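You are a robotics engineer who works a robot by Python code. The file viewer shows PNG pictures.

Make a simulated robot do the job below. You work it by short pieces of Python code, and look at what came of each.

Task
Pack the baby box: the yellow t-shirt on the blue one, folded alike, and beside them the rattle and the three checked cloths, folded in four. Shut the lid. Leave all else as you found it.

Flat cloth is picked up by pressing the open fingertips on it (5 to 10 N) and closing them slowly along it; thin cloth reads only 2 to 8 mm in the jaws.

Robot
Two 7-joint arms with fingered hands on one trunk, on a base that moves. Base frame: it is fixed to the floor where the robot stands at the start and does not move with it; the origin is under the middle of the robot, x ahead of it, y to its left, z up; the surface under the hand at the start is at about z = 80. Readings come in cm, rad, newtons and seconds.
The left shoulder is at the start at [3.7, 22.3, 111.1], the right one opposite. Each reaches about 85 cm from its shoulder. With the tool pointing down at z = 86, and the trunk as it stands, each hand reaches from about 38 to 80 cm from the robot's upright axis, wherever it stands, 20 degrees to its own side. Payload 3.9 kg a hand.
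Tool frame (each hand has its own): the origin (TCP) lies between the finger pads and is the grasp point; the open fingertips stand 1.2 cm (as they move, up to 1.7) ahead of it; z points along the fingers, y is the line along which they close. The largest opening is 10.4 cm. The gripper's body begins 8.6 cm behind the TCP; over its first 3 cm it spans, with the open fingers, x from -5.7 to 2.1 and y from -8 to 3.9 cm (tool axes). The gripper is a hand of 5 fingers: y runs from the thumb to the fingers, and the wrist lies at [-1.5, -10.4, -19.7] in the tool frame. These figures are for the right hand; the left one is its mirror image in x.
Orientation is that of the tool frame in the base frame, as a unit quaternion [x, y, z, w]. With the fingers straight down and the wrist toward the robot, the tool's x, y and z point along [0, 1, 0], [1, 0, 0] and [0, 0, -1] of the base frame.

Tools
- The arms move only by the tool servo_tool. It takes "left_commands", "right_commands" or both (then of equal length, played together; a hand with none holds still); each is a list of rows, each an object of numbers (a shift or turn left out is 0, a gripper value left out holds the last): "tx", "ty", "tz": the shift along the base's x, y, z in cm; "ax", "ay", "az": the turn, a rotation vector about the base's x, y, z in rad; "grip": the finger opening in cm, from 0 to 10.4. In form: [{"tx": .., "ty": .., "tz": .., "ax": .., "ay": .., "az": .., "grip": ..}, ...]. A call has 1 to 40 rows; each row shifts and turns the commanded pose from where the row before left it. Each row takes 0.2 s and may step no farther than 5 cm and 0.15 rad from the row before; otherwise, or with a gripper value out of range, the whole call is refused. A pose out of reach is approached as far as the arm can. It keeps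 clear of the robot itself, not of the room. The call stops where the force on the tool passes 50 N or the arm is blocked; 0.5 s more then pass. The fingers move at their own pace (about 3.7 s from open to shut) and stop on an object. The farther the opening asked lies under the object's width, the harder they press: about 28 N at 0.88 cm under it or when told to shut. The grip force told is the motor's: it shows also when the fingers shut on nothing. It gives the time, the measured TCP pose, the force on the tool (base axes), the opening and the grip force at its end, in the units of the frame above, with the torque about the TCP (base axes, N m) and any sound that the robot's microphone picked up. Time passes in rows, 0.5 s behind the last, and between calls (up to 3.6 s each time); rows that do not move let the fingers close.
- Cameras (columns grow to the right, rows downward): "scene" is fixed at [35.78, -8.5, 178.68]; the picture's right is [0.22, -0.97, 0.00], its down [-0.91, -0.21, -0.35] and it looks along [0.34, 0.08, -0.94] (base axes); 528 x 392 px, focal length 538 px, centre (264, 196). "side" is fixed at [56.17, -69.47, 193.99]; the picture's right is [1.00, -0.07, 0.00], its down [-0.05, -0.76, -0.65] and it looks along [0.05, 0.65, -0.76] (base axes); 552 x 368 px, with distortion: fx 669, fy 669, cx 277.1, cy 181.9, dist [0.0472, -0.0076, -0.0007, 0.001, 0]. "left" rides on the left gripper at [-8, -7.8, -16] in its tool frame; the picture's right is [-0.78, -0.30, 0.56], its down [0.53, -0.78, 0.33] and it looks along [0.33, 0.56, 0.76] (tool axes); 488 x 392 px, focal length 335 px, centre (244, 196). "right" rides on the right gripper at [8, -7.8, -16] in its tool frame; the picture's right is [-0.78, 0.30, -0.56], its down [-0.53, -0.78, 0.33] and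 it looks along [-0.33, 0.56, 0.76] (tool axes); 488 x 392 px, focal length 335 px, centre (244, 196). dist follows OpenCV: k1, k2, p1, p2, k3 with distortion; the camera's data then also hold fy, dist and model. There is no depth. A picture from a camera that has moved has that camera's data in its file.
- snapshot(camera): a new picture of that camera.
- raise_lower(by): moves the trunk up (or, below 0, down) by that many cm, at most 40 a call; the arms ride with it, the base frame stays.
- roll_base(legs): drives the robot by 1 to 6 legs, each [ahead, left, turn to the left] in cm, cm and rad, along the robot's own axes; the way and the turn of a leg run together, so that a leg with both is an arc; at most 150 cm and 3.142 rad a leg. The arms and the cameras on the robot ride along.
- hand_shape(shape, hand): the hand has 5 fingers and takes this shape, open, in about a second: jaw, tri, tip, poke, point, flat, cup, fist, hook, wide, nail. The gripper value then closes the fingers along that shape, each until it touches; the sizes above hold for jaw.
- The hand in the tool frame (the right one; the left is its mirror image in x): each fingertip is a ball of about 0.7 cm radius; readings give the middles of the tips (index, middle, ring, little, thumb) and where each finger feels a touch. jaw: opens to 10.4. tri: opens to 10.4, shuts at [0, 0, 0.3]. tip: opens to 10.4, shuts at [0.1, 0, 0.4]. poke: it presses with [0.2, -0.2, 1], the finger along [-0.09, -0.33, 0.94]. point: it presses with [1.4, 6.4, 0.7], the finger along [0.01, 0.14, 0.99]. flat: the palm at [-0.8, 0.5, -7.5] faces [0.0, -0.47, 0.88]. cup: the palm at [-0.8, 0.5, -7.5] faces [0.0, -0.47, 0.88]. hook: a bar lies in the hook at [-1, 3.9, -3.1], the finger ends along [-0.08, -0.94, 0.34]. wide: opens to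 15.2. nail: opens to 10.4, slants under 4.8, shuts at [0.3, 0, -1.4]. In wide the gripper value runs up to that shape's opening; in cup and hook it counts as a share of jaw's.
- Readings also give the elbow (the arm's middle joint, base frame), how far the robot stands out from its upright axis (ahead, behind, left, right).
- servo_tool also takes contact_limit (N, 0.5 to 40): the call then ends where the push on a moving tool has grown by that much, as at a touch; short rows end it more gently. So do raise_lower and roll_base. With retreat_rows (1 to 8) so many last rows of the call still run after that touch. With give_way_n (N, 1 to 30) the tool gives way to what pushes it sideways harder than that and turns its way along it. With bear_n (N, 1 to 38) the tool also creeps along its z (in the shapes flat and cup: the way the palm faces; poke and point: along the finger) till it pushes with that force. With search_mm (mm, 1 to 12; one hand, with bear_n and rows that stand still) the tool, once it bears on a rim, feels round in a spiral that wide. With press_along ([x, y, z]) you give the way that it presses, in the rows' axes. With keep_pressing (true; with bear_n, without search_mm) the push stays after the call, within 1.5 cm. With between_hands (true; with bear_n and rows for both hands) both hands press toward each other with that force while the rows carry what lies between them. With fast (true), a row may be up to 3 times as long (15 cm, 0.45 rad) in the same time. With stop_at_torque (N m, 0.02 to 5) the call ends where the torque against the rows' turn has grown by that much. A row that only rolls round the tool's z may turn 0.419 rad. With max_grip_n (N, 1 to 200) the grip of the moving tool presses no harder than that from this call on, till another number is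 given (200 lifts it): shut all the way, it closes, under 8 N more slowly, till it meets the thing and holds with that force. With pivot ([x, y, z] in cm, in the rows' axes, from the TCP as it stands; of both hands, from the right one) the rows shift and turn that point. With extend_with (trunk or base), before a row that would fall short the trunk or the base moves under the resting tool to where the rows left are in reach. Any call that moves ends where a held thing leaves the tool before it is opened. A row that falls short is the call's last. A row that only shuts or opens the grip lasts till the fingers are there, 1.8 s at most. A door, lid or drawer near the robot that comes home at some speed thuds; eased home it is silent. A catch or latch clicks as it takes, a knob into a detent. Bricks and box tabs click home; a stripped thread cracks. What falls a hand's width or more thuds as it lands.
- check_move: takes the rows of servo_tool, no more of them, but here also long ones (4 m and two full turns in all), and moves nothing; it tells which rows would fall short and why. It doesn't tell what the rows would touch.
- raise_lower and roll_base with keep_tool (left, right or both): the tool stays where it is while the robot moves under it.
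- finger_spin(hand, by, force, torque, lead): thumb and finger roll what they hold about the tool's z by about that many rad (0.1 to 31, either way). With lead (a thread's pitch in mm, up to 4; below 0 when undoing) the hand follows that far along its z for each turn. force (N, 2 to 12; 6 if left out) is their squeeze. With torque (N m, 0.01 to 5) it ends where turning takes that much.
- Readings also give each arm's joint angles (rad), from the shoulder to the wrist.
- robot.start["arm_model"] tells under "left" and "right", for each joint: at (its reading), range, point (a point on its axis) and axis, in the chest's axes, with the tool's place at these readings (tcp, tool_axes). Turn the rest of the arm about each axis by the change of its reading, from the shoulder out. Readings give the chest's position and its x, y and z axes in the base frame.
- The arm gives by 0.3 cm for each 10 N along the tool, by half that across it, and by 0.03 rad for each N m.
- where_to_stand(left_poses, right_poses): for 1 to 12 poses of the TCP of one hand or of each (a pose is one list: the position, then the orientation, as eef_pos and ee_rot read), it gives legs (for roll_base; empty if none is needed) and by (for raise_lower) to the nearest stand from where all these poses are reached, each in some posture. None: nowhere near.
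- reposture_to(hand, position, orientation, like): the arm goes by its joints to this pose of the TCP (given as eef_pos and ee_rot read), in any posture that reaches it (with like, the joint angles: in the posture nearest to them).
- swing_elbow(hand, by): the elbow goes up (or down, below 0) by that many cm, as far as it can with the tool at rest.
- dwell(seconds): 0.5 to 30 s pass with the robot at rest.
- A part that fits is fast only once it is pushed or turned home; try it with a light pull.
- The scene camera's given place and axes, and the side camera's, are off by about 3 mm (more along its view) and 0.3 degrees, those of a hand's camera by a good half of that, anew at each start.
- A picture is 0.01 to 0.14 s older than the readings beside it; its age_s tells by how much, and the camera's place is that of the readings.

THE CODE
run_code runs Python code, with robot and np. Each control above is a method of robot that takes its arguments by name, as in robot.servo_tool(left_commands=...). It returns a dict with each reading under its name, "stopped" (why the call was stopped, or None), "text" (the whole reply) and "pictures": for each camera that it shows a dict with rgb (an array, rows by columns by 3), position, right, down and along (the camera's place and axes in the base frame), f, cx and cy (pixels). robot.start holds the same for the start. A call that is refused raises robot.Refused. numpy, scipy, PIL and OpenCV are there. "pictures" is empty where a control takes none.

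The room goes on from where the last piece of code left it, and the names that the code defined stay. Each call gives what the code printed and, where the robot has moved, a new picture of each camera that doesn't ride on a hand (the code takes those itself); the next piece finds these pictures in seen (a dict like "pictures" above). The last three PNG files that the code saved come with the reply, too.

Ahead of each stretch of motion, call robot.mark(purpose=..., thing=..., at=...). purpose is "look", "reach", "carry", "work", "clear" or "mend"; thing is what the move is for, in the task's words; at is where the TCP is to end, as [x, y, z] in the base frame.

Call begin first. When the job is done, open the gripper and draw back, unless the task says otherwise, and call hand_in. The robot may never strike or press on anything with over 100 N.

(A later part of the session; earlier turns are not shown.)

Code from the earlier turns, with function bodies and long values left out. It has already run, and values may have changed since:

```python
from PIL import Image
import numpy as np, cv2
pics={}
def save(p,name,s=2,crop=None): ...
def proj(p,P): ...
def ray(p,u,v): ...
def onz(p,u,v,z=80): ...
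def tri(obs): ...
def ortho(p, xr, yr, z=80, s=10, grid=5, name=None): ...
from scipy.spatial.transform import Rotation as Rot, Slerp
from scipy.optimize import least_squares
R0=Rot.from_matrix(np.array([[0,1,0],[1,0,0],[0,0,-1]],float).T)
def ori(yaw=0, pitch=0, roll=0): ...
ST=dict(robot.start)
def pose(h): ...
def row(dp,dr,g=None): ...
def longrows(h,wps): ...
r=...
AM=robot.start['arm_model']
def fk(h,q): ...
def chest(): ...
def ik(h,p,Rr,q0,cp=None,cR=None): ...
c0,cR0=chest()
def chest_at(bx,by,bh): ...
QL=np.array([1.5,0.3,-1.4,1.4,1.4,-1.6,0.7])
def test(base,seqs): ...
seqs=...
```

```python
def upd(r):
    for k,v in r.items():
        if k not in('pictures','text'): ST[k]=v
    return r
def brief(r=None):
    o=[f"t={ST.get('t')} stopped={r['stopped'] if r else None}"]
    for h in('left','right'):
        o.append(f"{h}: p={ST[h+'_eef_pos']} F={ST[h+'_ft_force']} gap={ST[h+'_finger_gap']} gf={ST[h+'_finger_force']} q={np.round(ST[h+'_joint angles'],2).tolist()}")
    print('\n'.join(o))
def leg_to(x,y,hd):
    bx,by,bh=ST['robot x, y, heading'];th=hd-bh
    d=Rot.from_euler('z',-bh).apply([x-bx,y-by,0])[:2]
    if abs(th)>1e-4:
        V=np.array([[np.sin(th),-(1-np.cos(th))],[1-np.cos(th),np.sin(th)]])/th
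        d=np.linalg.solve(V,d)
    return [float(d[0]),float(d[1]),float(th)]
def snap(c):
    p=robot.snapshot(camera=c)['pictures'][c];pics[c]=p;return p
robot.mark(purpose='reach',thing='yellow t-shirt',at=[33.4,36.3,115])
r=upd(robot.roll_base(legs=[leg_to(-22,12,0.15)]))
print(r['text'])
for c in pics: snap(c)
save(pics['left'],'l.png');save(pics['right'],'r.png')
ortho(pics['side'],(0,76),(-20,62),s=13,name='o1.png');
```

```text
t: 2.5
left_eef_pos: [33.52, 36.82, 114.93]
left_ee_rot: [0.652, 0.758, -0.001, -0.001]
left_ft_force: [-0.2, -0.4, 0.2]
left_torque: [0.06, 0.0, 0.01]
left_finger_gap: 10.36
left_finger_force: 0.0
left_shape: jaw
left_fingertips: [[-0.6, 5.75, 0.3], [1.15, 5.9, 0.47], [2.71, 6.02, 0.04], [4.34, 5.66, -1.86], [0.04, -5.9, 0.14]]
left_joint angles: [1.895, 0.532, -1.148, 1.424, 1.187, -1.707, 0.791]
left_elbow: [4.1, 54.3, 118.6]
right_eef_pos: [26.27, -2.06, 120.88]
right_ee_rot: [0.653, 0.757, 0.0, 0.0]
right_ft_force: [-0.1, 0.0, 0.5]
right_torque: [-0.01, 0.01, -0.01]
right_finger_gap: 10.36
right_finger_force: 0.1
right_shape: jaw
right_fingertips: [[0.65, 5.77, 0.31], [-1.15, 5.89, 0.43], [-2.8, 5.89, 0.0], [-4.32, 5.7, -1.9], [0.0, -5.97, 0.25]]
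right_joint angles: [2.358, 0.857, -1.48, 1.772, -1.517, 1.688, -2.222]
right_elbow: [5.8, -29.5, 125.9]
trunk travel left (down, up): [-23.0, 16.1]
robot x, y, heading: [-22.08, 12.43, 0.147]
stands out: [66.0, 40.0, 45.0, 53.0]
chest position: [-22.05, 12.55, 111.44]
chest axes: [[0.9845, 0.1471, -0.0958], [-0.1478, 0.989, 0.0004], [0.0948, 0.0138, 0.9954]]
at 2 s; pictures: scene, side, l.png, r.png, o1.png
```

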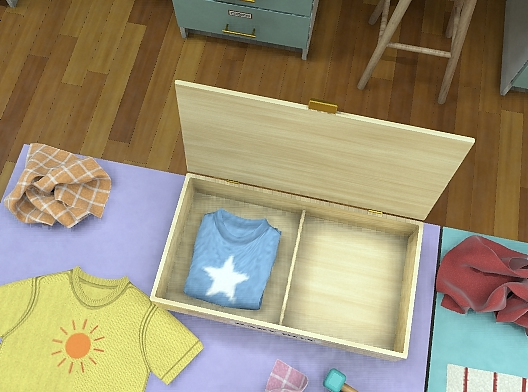

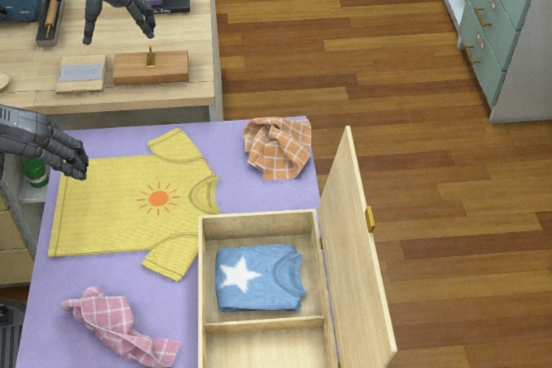

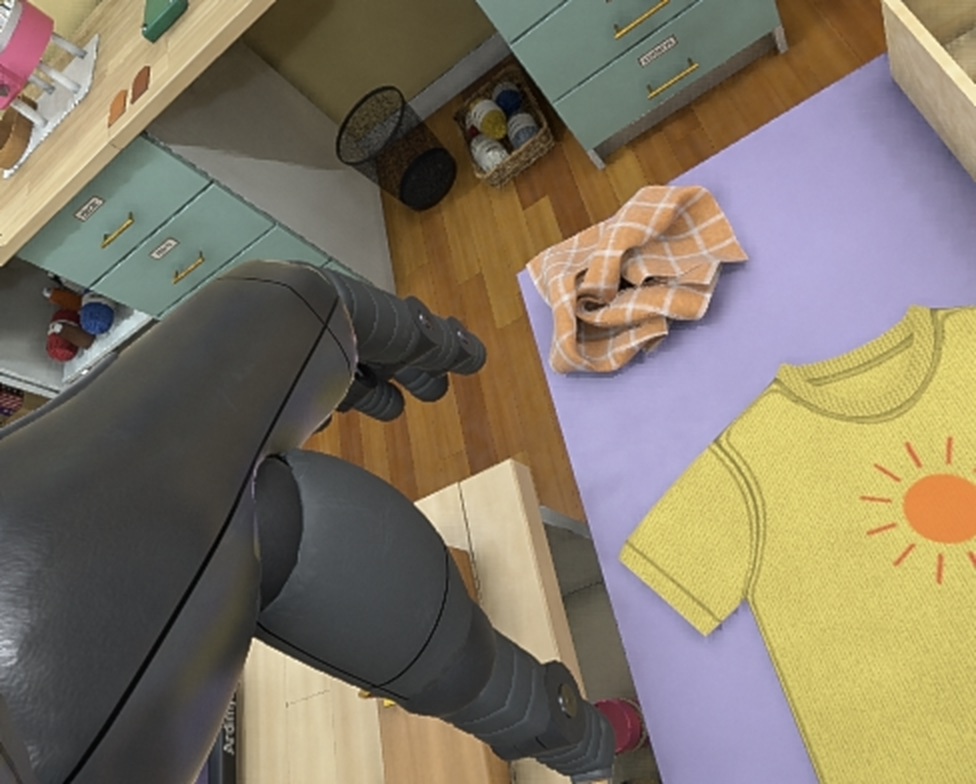

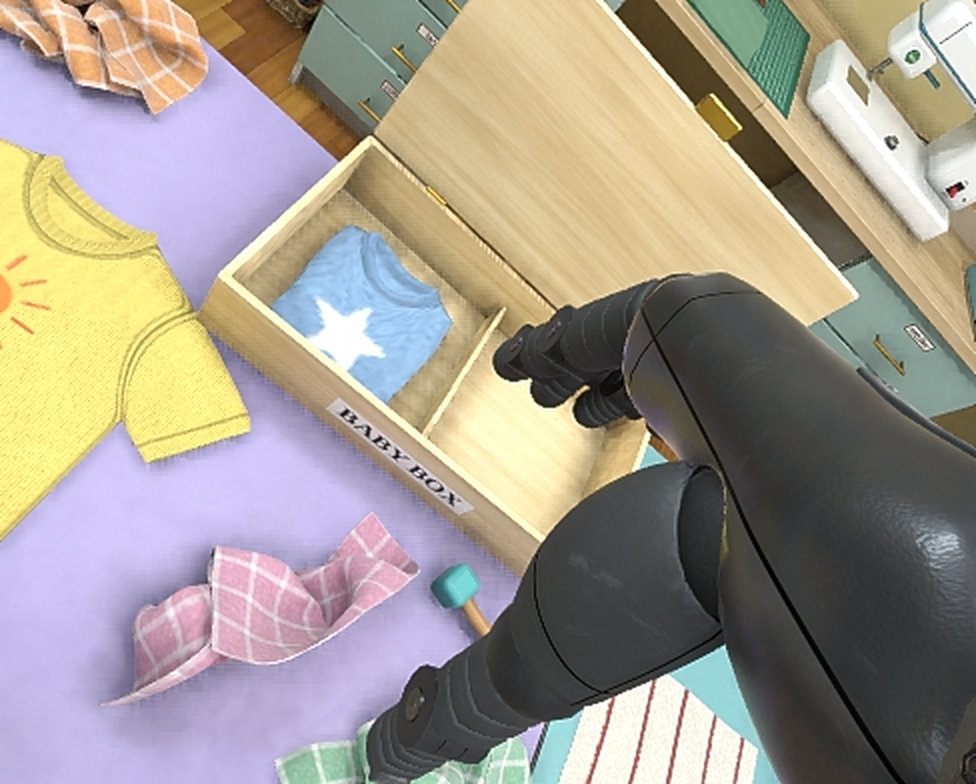

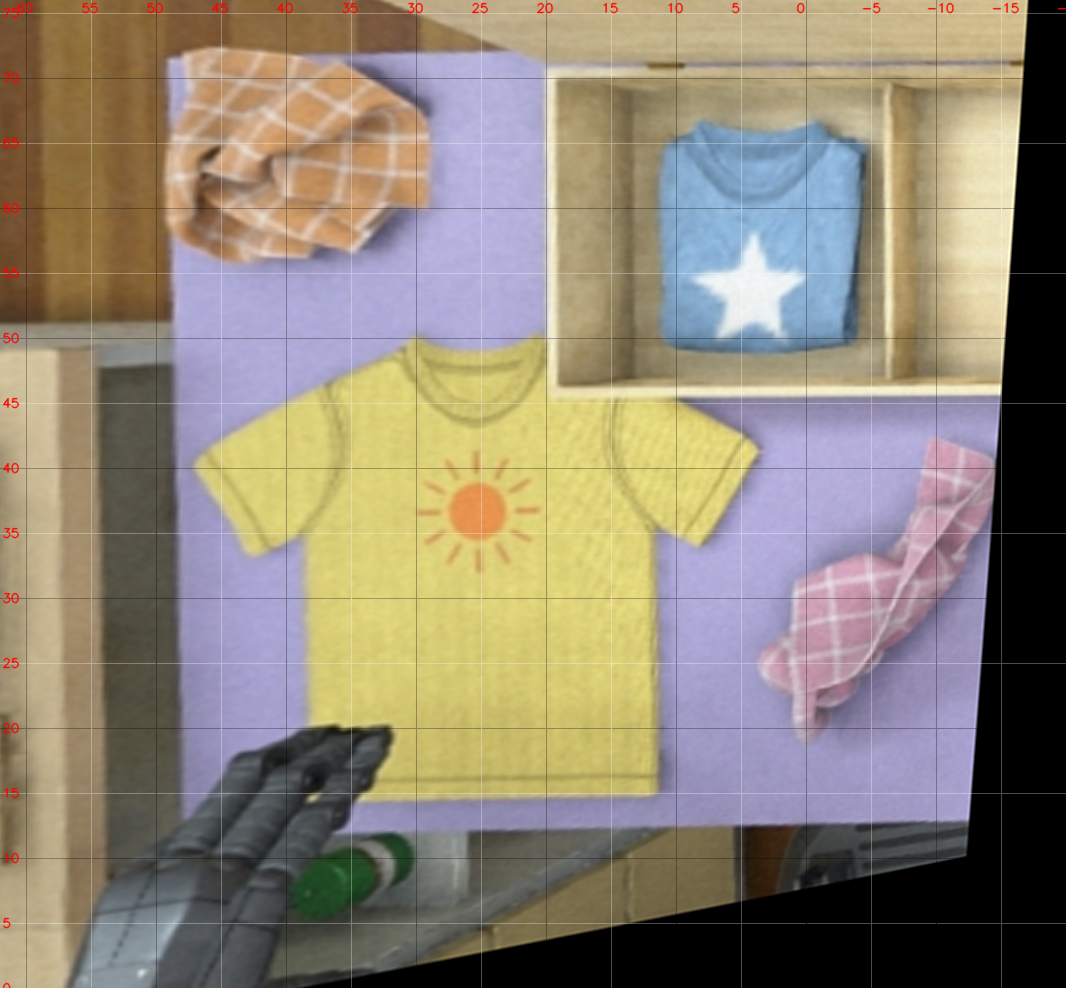

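```python
sc,sd,L,R=[pics[c] for c in('scene','side','left','right')]
def sun(p):
    a=p['rgb'].astype(float);m=((a[...,0]>190)&(a[...,1]<0.68*a[...,0])&(a[...,2]<0.42*a[...,0])).astype(np.uint8)
    m=cv2.morphologyEx(m,cv2.MORPH_OPEN,np.ones((5,5)))
    n,lab,st,ce=cv2.connectedComponentsWithStats(m)
    return [(st[i,4],np.round(ce[i]+.5,1)) for i in range(1,n)]
for p in(sc,sd,L):print(sun(p))
def uv_from_ortho(p,x,y,z=80): return proj(p,[x,y,z])[0]
ims=[ortho(p,(28,54),(0,50),s=18,z=80) for p in(sc,sd,L,R)]
Image.fromarray(np.vstack([np.hstack(ims[:2]),np.hstack(ims[2:])])).save('o1.png')
ortho(R,(5,50),(-45,15),s=18,name='o2.png');
```

```text
[(np.int32(403), array([ 78. , 345.8]))]
[(np.int32(173), array([158.8, 198.5]))]
[(np.int32(986), array([471.5, 254.3]))]
at 2 s; pictures: o1.png, o2.png
```

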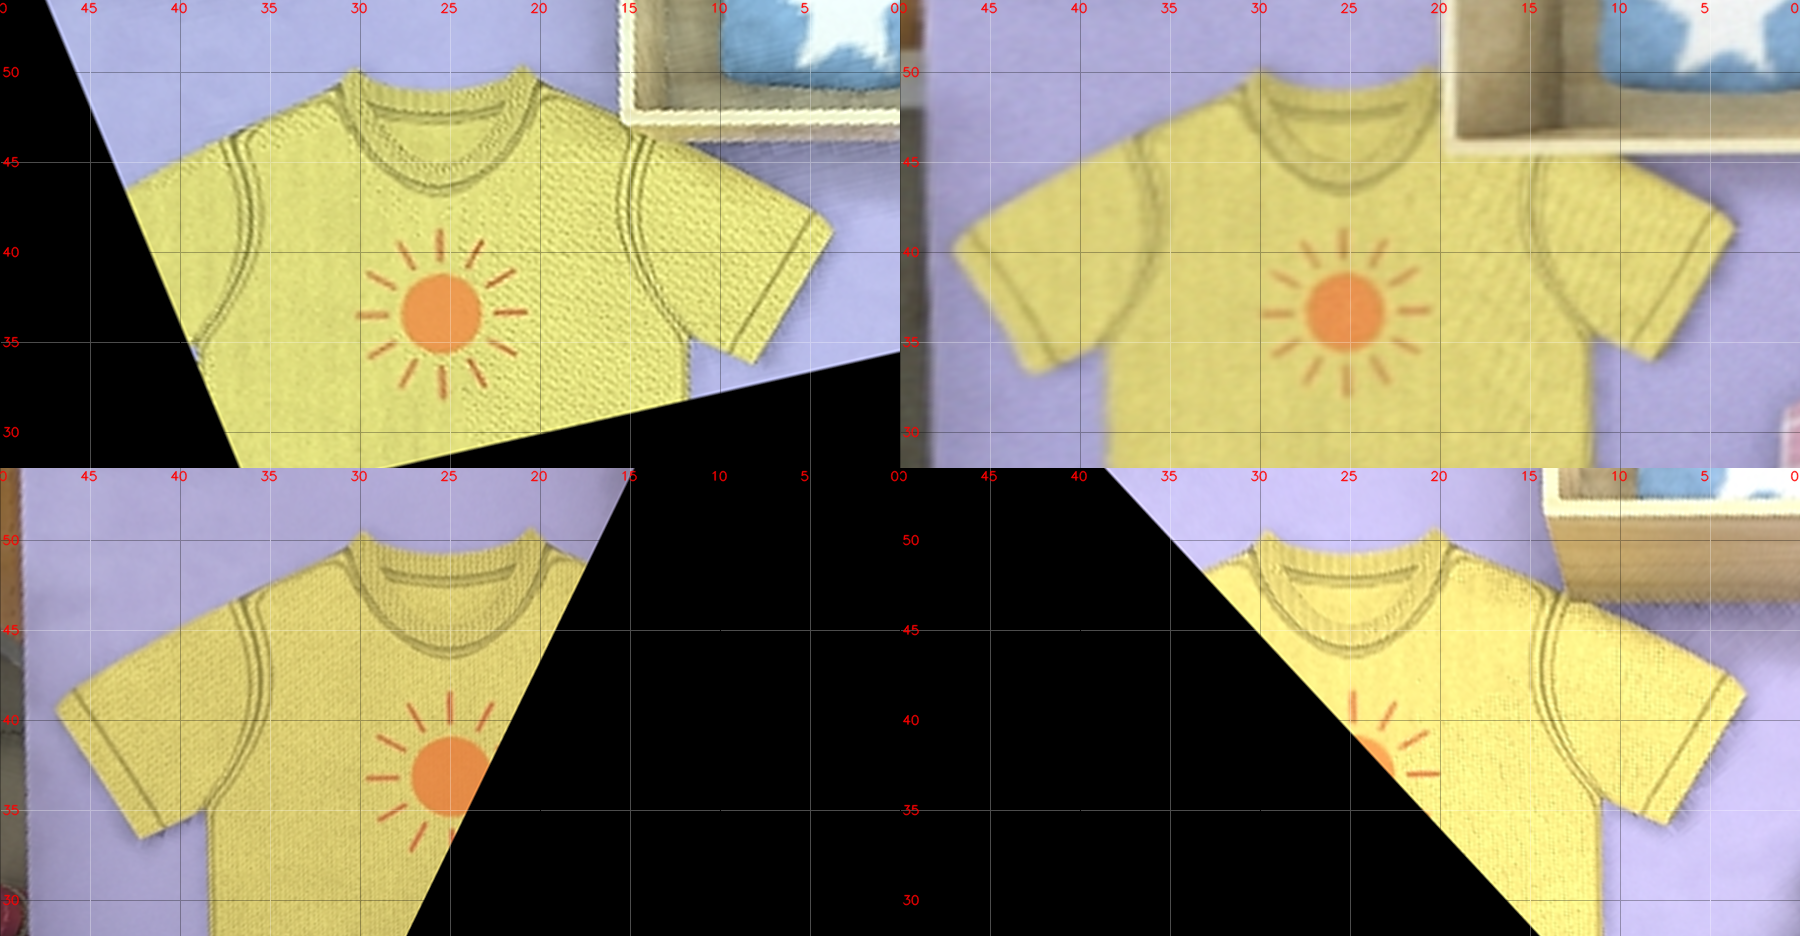

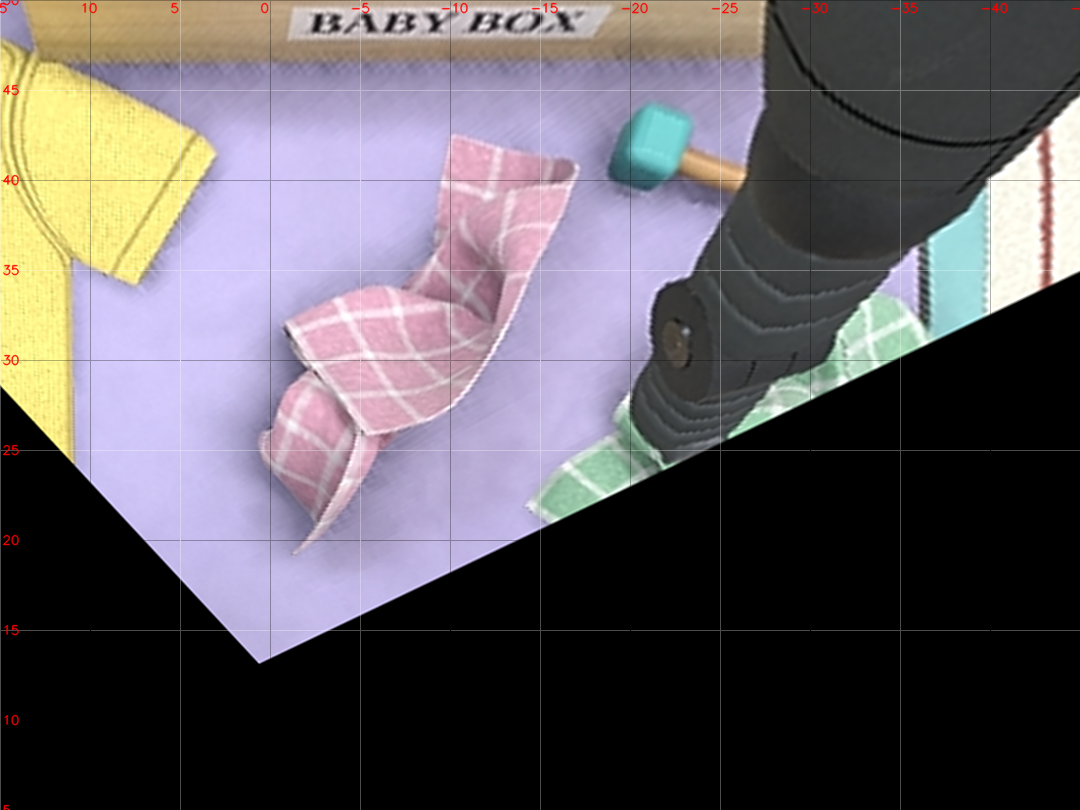

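```python
from scipy.interpolate import PchipInterpolator, CubicSpline
from scipy.spatial.transform import RotationSpline
def path(h,keys,start=None):
    """keys: list of (row index, pos, Rot or None, grip or None); smooth rows from the present pose"""
    p0,r0=start if start is not None else pose(h)
    ts=[0];P=[np.array(p0,float)];Rs=[r0];G=[]
    for k in keys:
        ts.append(k[0]);P.append(np.array(k[1],float) if k[1] is not None else P[-1]);Rs.append(k[2] if len(k)>2 and k[2] is not None else Rs[-1])
        G.append(k[3] if len(k)>3 else None)
    t=np.arange(ts[-1]+1)
    Pp=PchipInterpolator(ts,np.array(P))(t)
    Rr=Slerp(ts,Rot.concatenate(Rs))(t)
    rows=[]
    for i in range(1,len(t)):
        seg=int(np.searchsorted(ts,i))-1
        rows.append(row(Pp[i]-Pp[i-1],(Rr[i]*Rr[i-1].inv()).as_rotvec(),G[seg]))
    return rows
def stats(rows):
    return len(rows),round(max(np.linalg.norm([r['tx'],r['ty'],r['tz']]) for r in rows),2),round(max(np.linalg.norm([r['ax'],r['ay'],r['az']]) for r in rows),3)
def chk(L=None,R=None):
    kw={}
    if L: kw['left_commands']=L;print('L',stats(L))
    if R: kw['right_commands']=R;print('R',stats(R))
    r=robot.check_move(**kw);t=r['text'].split('\n')
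    print([x for x in t if 'fingertips' not in x])
    return 'every row is in reach' in r['text']
def go(L=None,R=None,quiet=False,**kw):
    if L: kw['left_commands']=L
    if R: kw['right_commands']=R
    r=upd(robot.servo_tool(**kw))
    if not quiet: brief(r)
    return r
tgt=np.array([17.6,13.9,93.]);Rt=ori(25)
q,e,er,pts=ik('right',tgt,Rt,QL);print(np.round(q,2),e,er,np.round(pts[3],1))
robot.mark(purpose='reach',thing='yellow t-shirt',at=[17.6,13.9,81.3])
r=upd(robot.reposture_to(hand='right',position=tgt.tolist(),orientation=Rt.as_quat().tolist(),like=q.tolist()))
print(r['text'])
save(snap('right'),'r.png')
```

```text
[ 1.45  0.57 -1.29  2.31  0.9  -1.68  1.3 ] 0.0011349861286126242 4.1911986566336416e-05 [ 15.1 -20.6 105.5]
t: 9.5
left_eef_pos: [33.51, 36.87, 114.92]
left_ee_rot: [0.653, 0.758, -0.001, -0.001]
left_ft_force: [0.1, -0.2, 0.0]
left_torque: [0.02, 0.01, 0.01]
left_finger_gap: 10.36
left_finger_force: 0.0
left_shape: jaw
left_fingertips: [[-0.6, 5.75, 0.3], [1.15, 5.9, 0.47], [2.71, 6.02, 0.04], [4.34, 5.66, -1.86], [0.04, -5.9, 0.14]]
left_joint angles: [1.895, 0.532, -1.148, 1.428, 1.187, -1.709, 0.792]
left_elbow: [4.1, 54.3, 118.6]
right_eef_pos: [17.59, 13.92, 93.03]
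right_ee_rot: [0.538, 0.843, -0.001, 0.0]
right_ft_force: [-0.3, 0.1, 0.4]
right_torque: [-0.03, -0.02, -0.03]
right_finger_gap: 10.36
right_finger_force: 0.1
right_shape: jaw
right_fingertips: [[0.65, 5.77, 0.31], [-1.15, 5.89, 0.43], [-2.8, 5.89, 0.0], [-4.32, 5.7, -1.9], [0.0, -5.97, 0.25]]
right_joint angles: [1.449, 0.564, -1.283, 2.313, 0.904, -1.689, 1.311]
right_elbow: [15.2, -20.5, 105.5]
trunk travel left (down, up): [-23.0, 16.1]
robot x, y, heading: [-22.07, 12.43, 0.147]
stands out: [66.0, 40.0, 45.0, 45.0]
chest position: [-22.01, 12.62, 111.45]
chest axes: [[0.9845, 0.147, -0.096], [-0.1477, 0.989, -0.0002], [0.0949, 0.0144, 0.9954]]
at 10 s; pictures: scene, side, r.png
```

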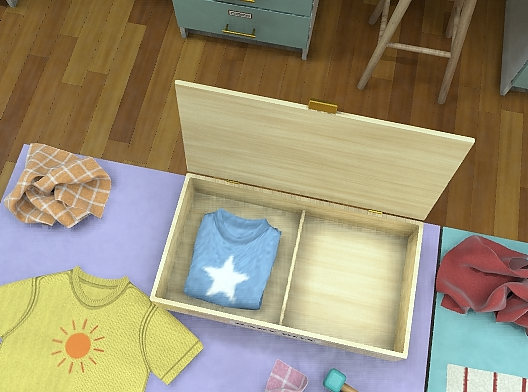

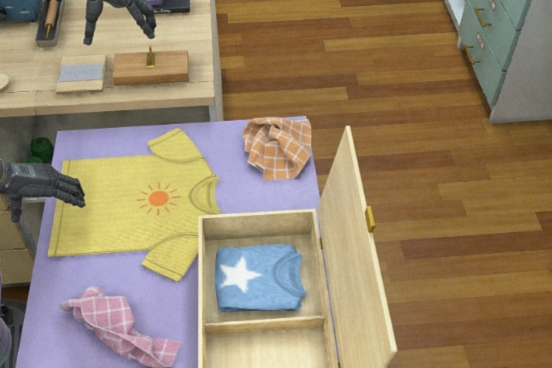

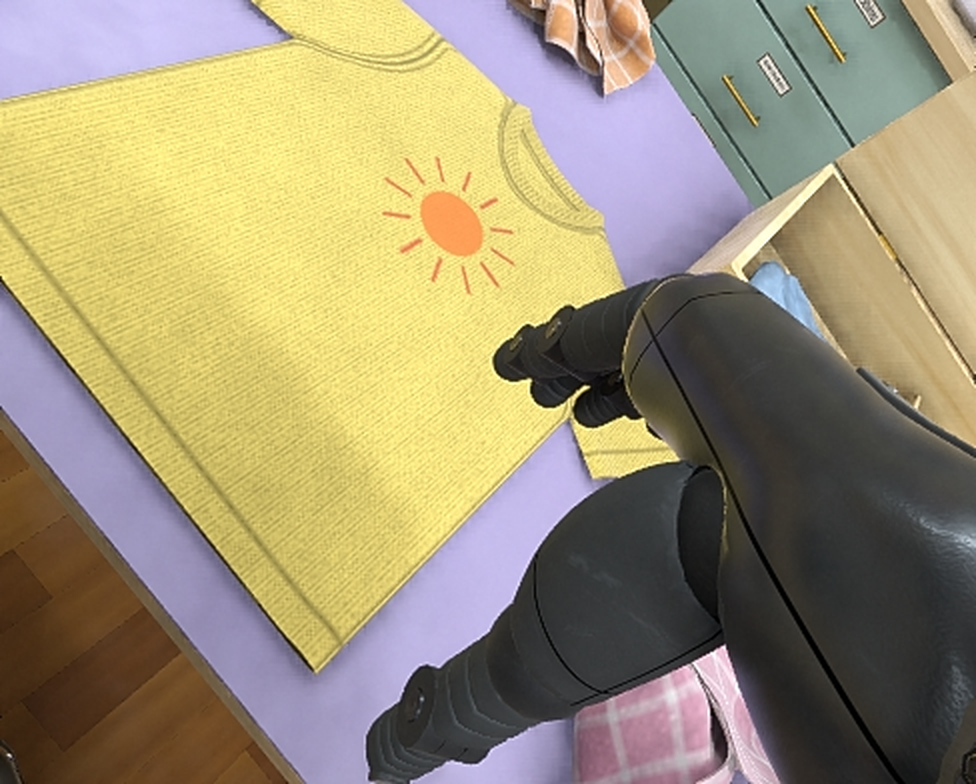

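```python
R2=pics['right']
s2=sun(R2);print(s2)
print('sun',tri([(L,471.5,254.3),(R2,*s2[0][1])]))
print('sleeve corner',tri([(R,148/2,462/2),(R2,591/2,478/2)]))
for z in(80,80.3,80.6):print(z,onz(R2,317/2,672/2,z),onz(R2,0,278/2,z))
gl=np.array([17.3,35.3,83.2]);gr=np.array([17.6,14.0,83.2])
Lr=path('left',[(7,[22,36,97],ori(-12),4.0),(15,gl,ori(-25),4.0)])
Rr=path('right',[(15,gr,ori(25),4.0)])
if chk(Lr,Rr):
    robot.mark(purpose='reach',thing='yellow t-shirt',at=gl.tolist())
    r=go(Lr,Rr);print(ST['left_fingertips'],ST['right_fingertips'])
    save(snap('right'),'r.png');save(snap('left'),'l.png')
```

```text
[(np.int32(659), array([225.9, 111.8]))]
sun (array([36.87732011, 24.79840489, 80.25333419]), [array([ 1.5, -1.2]), array([-1.5, -1.1])])
sleeve corner (array([34.14417822,  7.3539508 , 80.35807808]), [array([0.1, 0.2]), array([-0. , -0.3])])
80 [15.28074276 10.55711084 80.        ] [14.79587276 30.70846999 80.        ]
80.3 [15.19682983 10.63280977 80.3       ] [14.71695162 30.57670811 80.3       ]
80.6 [15.11291689 10.70850869 80.6       ] [14.63803049 30.44494624 80.6       ]
L (15, np.float64(3.59), np.float64(0.051))
R (15, np.float64(0.66), np.float64(0.0))
['every row is in reach']
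t=13.6 stopped=None
left: p=[17.16, 35.26, 83.35] F=[0.0, 0.1, 0.0] gap=3.96 gf=0.0 q=[1.18, 1.07, -1.3, 2.23, 0.92, -1.04, 0.65]
right: p=[17.61, 14.09, 83.09] F=[0.1, -0.3, 0.8] gap=4.07 gf=0.1 q=[1.26, 0.59, -1.46, 2.27, 0.6, -1.53, 1.32]
[[-0.61, 2.68, 0.43], [1.1, 2.7, 0.38], [2.64, 2.81, 0.02], [4.19, 3.04, -1.21], [0.0, -2.71, 0.29]] [[0.57, 2.71, 0.37], [-1.0, 2.67, 0.46], [-2.66, 2.79, -0.06], [-4.2, 3.02, -1.21], [0.0, -2.71, 0.3]]
at 14 s; pictures: scene, side, r.png, l.png
```

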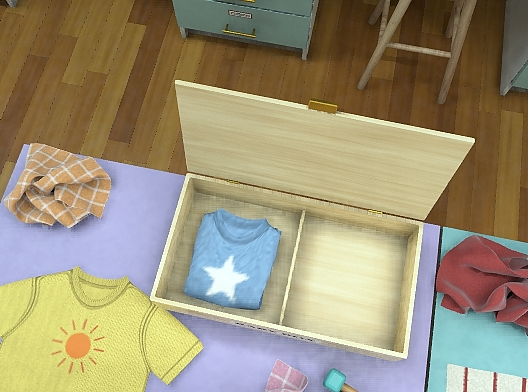

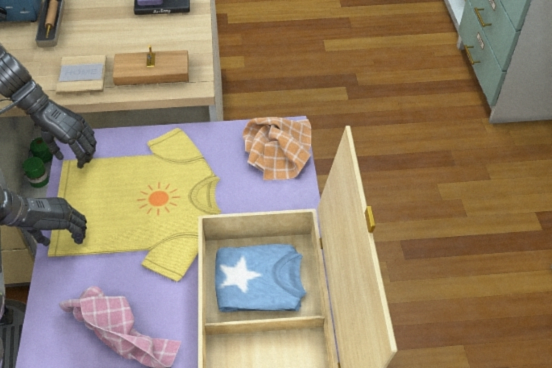

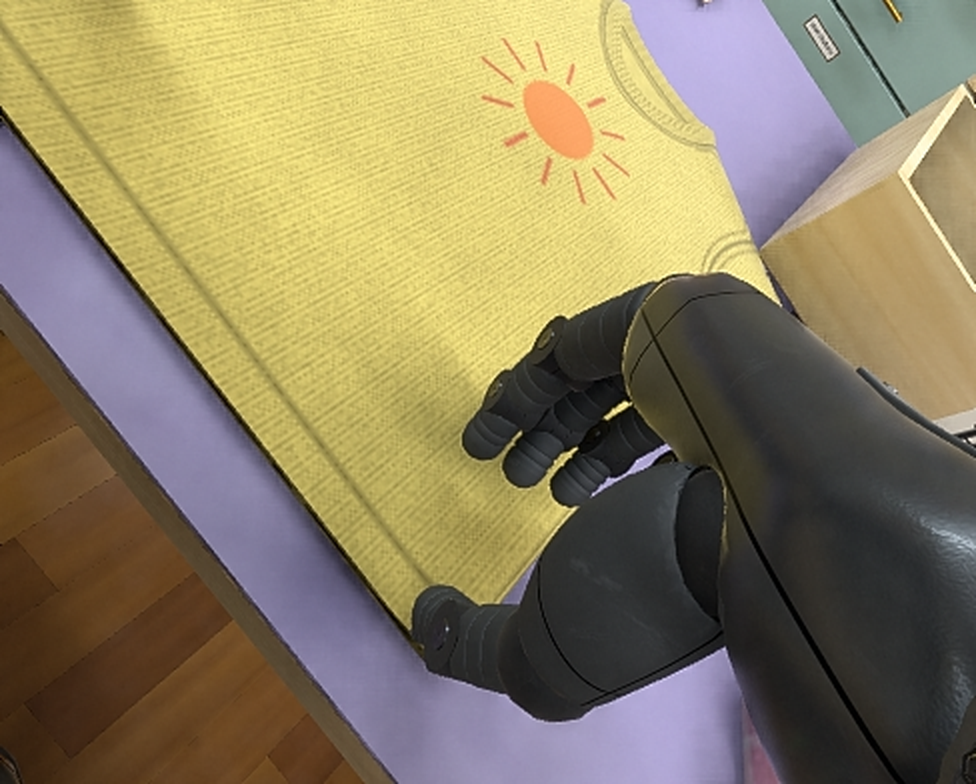

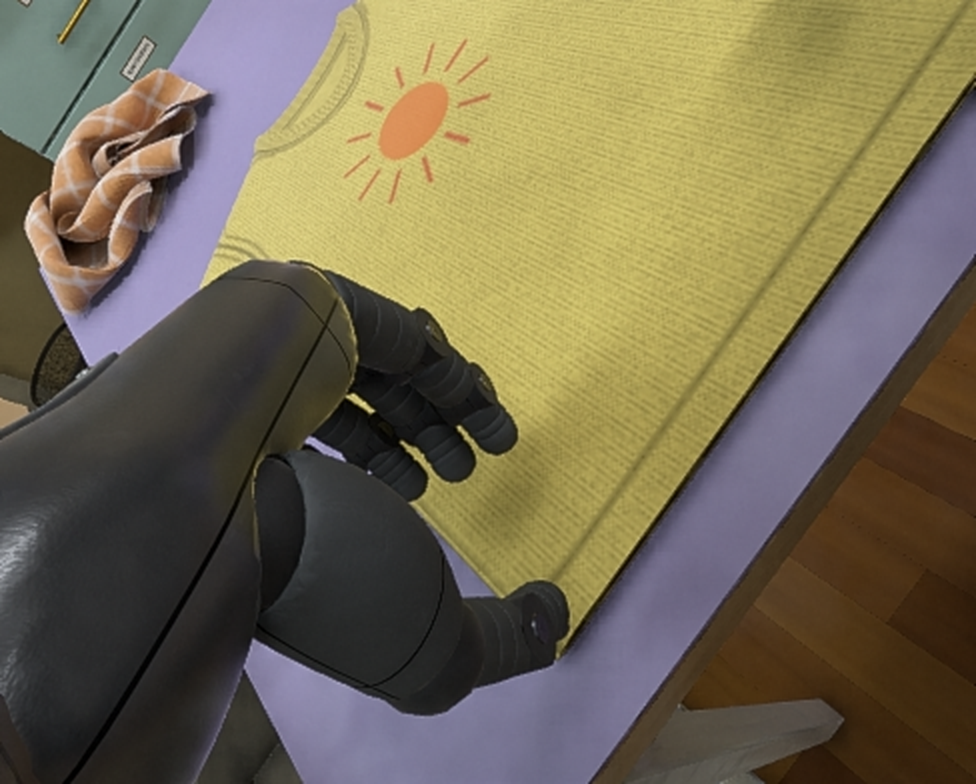

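```python
def still(n,g=None): return [row([0,0,0],[0,0,0],g) for _ in range(n)]
def closing(g0):
    gs=list(np.arange(g0-0.4,1.15,-0.4))+[0,0,0]
    return [row([0,0,0],[0,0,0],g) for g in gs]
def touch(r):
    print([l for l in r['text'].split('\n') if 'touch' in l or 'fingertips' in l or 'sound' in l or 'bear' in l])
go(path('left',[(3,[17.65,35.3,81.8])]),path('right',[(3,[18.1,13.9,81.8])]),quiet=True)
r=go(still(4),still(4),bear_n=7);touch(r)
r=go(closing(4.0),closing(4.0),bear_n=7);print(r['text'])
save(snap('right'),'r.png');save(snap('left'),'l.png')
```

```text
t=15.9 stopped=None
left: p=[17.66, 35.24, 81.32] F=[-0.1, 0.5, 7.9] gap=4.07 gf=0.1 q=[1.13, 1.05, -1.32, 2.19, 0.87, -1.0, 0.64]
right: p=[18.08, 13.95, 81.39] F=[0.2, 0.5, 8.0] gap=3.94 gf=0.0 q=[1.22, 0.6, -1.48, 2.24, 0.56, -1.49, 1.31]
['left_fingertips: [[-0.61, 2.68, 0.43], [1.19, 2.71, 0.32], [2.64, 2.81, 0.02], [4.19, 3.04, -1.21], [0.03, -2.76, 0.31]]', 'right_fingertips: [[0.57, 2.71, 0.37], [-1.0, 2.67, 0.46], [-2.66, 2.79, -0.06], [-4.2, 3.02, -1.21], [0.0, -2.71, 0.3]]']
t=20.3 stopped=None
left: p=[17.77, 35.2, 81.21] F=[1.6, 0.4, 8.1] gap=0.75 gf=27.9 q=[1.13, 1.05, -1.32, 2.19, 0.86, -0.99, 0.64]
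right: p=[18.14, 13.88, 81.3] F=[0.5, -1.0, 9.3] gap=0.7 gf=27.8 q=[1.22, 0.61, -1.48, 2.24, 0.55, -1.49, 1.31]
t: 20.3
left_eef_pos: [17.77, 35.2, 81.21]
left_ee_rot: [0.843, 0.538, 0.002, 0.005]
left_ft_force: [1.6, 0.4, 8.1]
left_mean force: [0.85, -0.95, 6.56]
left_torque: [-0.09, -0.07, 0.02]
left_finger_gap: 0.75
left_finger_force: 27.9
left_shape: jaw
left_fingertips: [[-0.8, 1.11, 0.38], [1.18, 0.89, 0.18], [2.65, 0.78, 0.0], [4.31, 1.0, -1.25], [-0.22, 0.06, -0.06]]
left_joint angles: [1.127, 1.051, -1.316, 2.189, 0.862, -0.99, 0.642]
left_elbow: [-10.1, 64.7, 102.4]
right_eef_pos: [18.14, 13.88, 81.3]
right_ee_rot: [0.539, 0.842, 0.003, 0.002]
right_ft_force: [0.5, -1.0, 9.3]
right_mean force: [0.67, 1.01, 6.92]
right_torque: [0.04, -0.12, -0.03]
right_finger_gap: 0.7
right_finger_force: 27.8
right_shape: jaw
right_fingertips: [[0.84, 1.03, 0.39], [-0.96, 1.1, 0.26], [-2.71, 0.68, 0.09], [-4.27, 0.83, -1.23], [0.32, -0.33, 0.0]]
right_joint angles: [1.216, 0.606, -1.484, 2.238, 0.545, -1.487, 1.311]
right_elbow: [12.6, -22.0, 99.1]
left joints allow a turn about the tool's z of: [3.665, -2.094]
right joints allow a turn about the tool's z of: [1.571, -4.189]
trunk travel left (down, up): [-23.0, 16.1]
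robot x, y, heading: [-22.07, 12.42, 0.147]
stands out: [48.0, 40.0, 57.0, 46.0]
chest position: [-22.21, 12.6, 111.44]
chest axes: [[0.9846, 0.1469, -0.0943], [-0.1476, 0.989, -0.0003], [0.0932, 0.0142, 0.9955]]
at 20 s; pictures: scene, side, r.png, l.png
```

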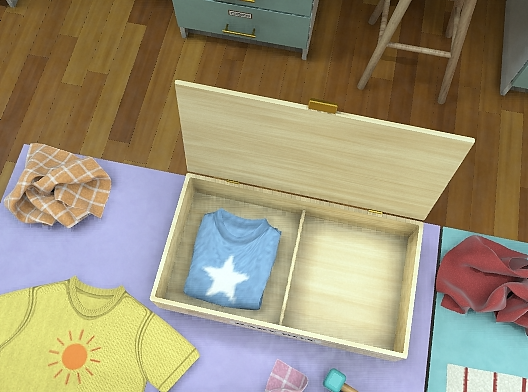

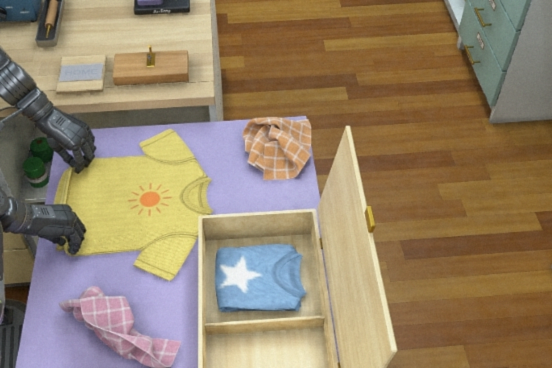

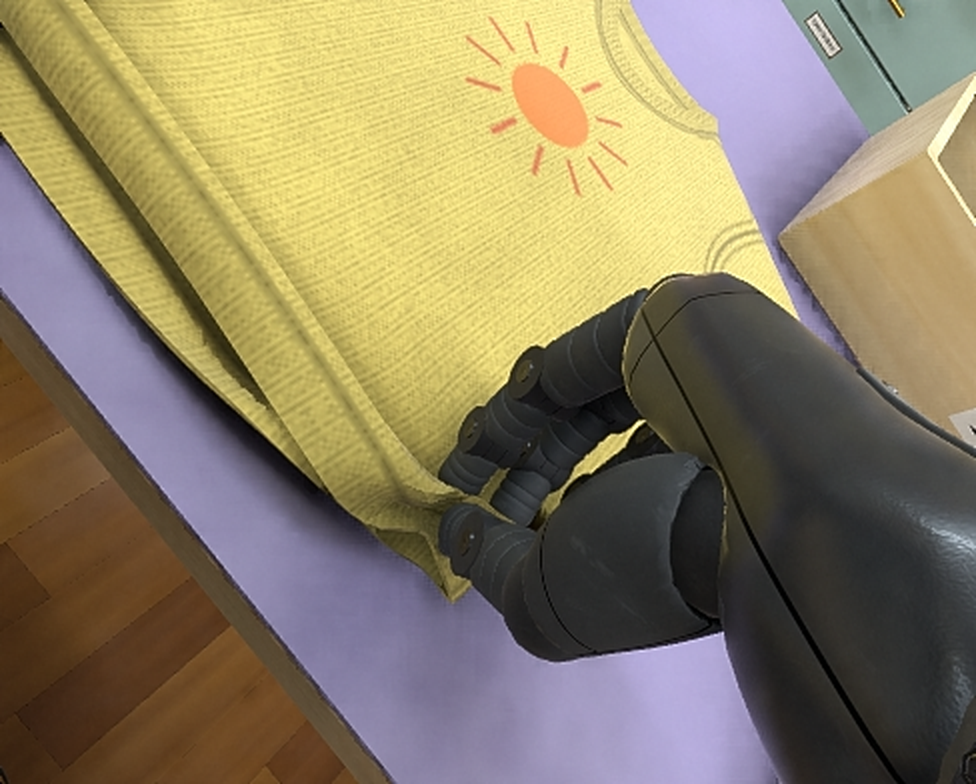

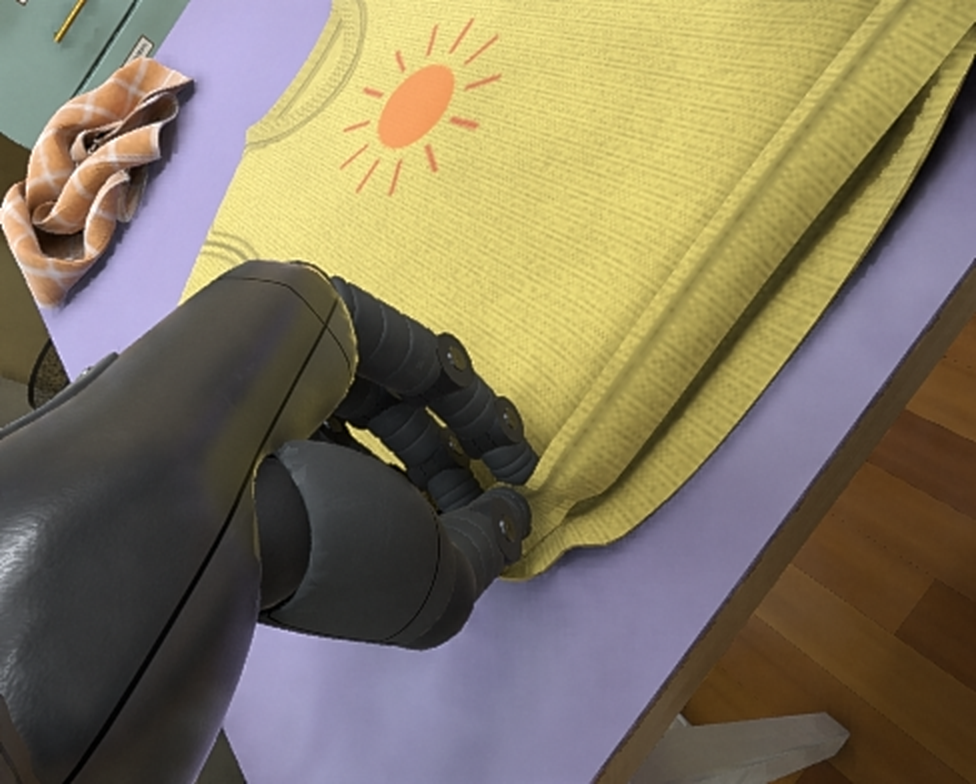

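```python
robot.mark(purpose='work',thing='yellow t-shirt (turn it over)',at=[26,37,121])
Lr=path('left',[(3,[18.2,35.3,84]),(9,[23,35.8,94])]);Rr=path('right',[(3,[18.6,14.0,84]),(9,[23.4,14.5,94])])
if chk(Lr,Rr): r=go(Lr,Rr)
save(snap('right'),'r.png');save(snap('left'),'l.png');save(snap('side'),'sd.png',4,crop=(0,80,260,300))
```

```text
L (9, np.float64(2.39), np.float64(0.0))
R (9, np.float64(2.41), np.float64(0.0))
['every row is in reach']
t=22.8 stopped=None
left: p=[22.86, 35.87, 93.6] F=[-0.2, -1.5, 0.2] gap=0.18 gf=27.9 q=[1.4, 0.96, -1.17, 2.05, 1.22, -1.23, 0.49]
right: p=[23.34, 14.55, 93.69] F=[-0.3, 2.1, 0.4] gap=0.04 gf=27.7 q=[1.47, 0.57, -1.27, 2.12, 0.92, -1.58, 1.15]
at 24 s; pictures: scene, side, r.png, l.png, sd.png
```

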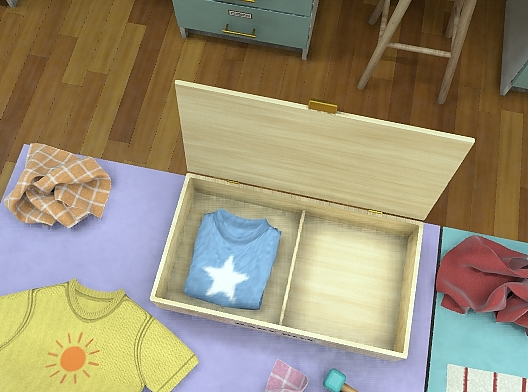

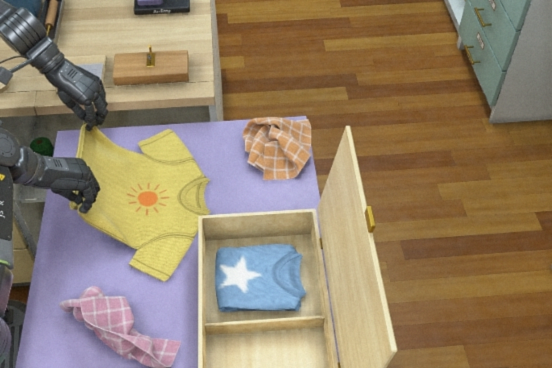

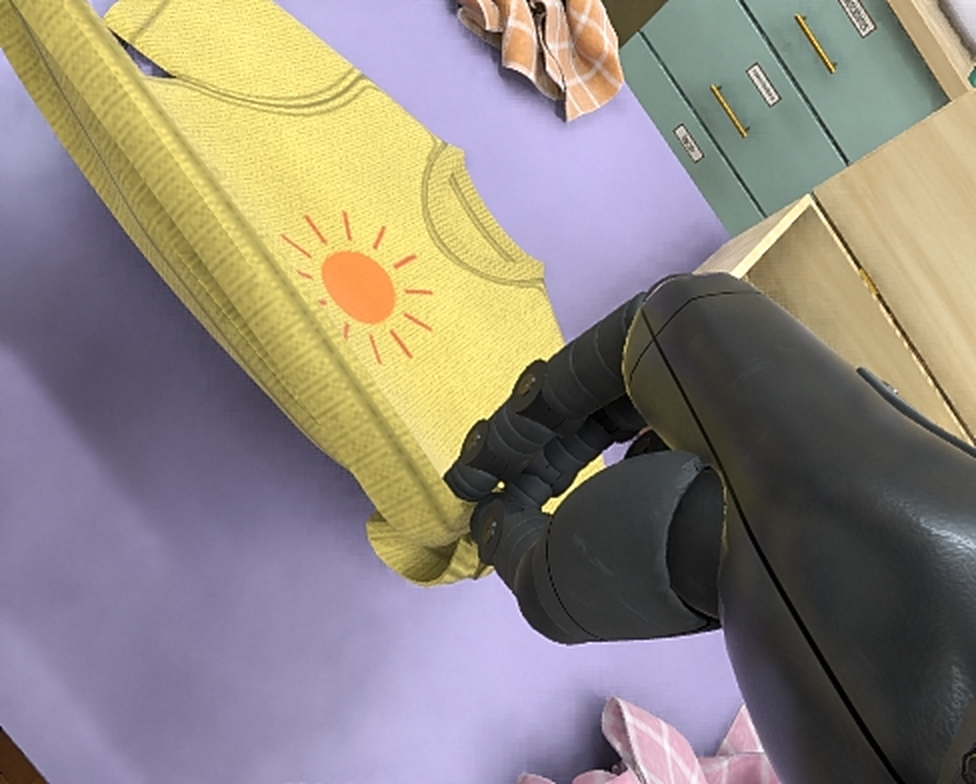

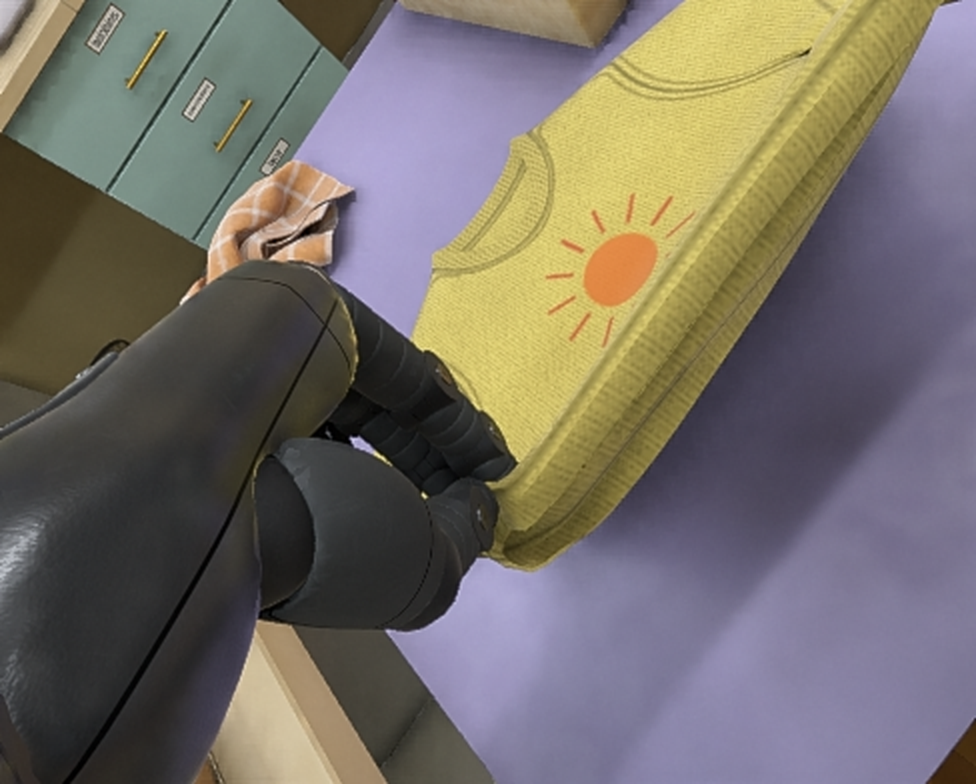

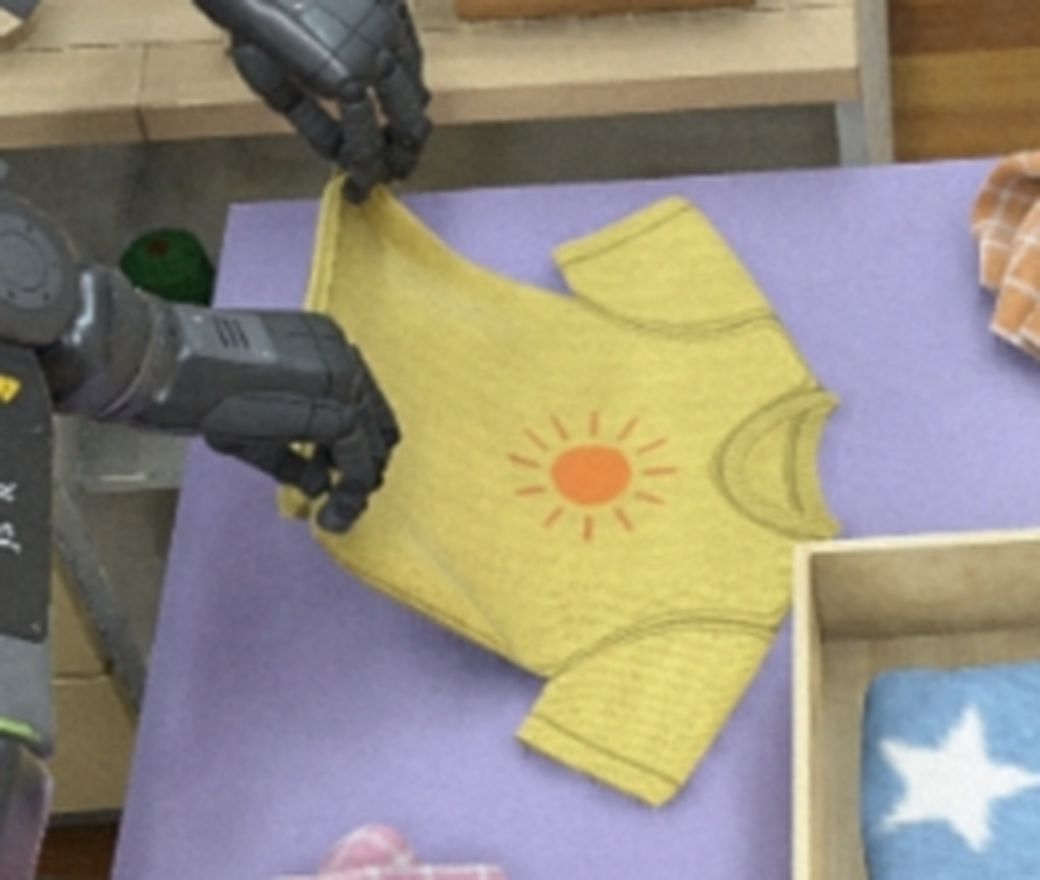

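```python
def pair(c,ang,w,z):
    n=np.array([-np.sin(np.radians(ang)),np.cos(np.radians(ang))])
    c=np.array(c,float)
    return np.r_[c+n*w/2,z],np.r_[c-n*w/2,z]
W=20.7
a1,b1=pair([29,25.3],1,W,106);a2,b2=pair([27,25.6],4,W,117);a3,b3=pair([16,25.8],9,W,119)
Lr=path('left',[(6,a1),(12,a2,ori(-20,5)),(20,a3,ori(-14,18))]);Rr=path('right',[(6,b1),(12,b2,ori(28,5)),(20,b3,ori(32,18))])
if chk(Lr,Rr): r=go(Lr,Rr)
save(snap('right'),'r.png');save(snap('left'),'l.png');save(snap('side'),'sd.png',3,crop=(0,0,260,320))
```

```text
L (20, np.float64(2.71), np.float64(0.031))
R (20, np.float64(2.64), np.float64(0.03))
['every row is in reach']
t=28.7 stopped=None
left: p=[14.42, 36.02, 118.92] F=[0.2, -0.7, -0.2] gap=0.09 gf=28.5 q=[1.89, 1.02, -0.86, 2.22, 1.5, -1.57, 0.83]
right: p=[17.64, 15.58, 118.98] F=[-0.1, 0.4, 0.0] gap=0.04 gf=28.0 q=[1.91, 0.49, -0.92, 2.14, 1.25, -1.76, 1.12]
at 30 s; pictures: scene, side, r.png, l.png, sd.png
```

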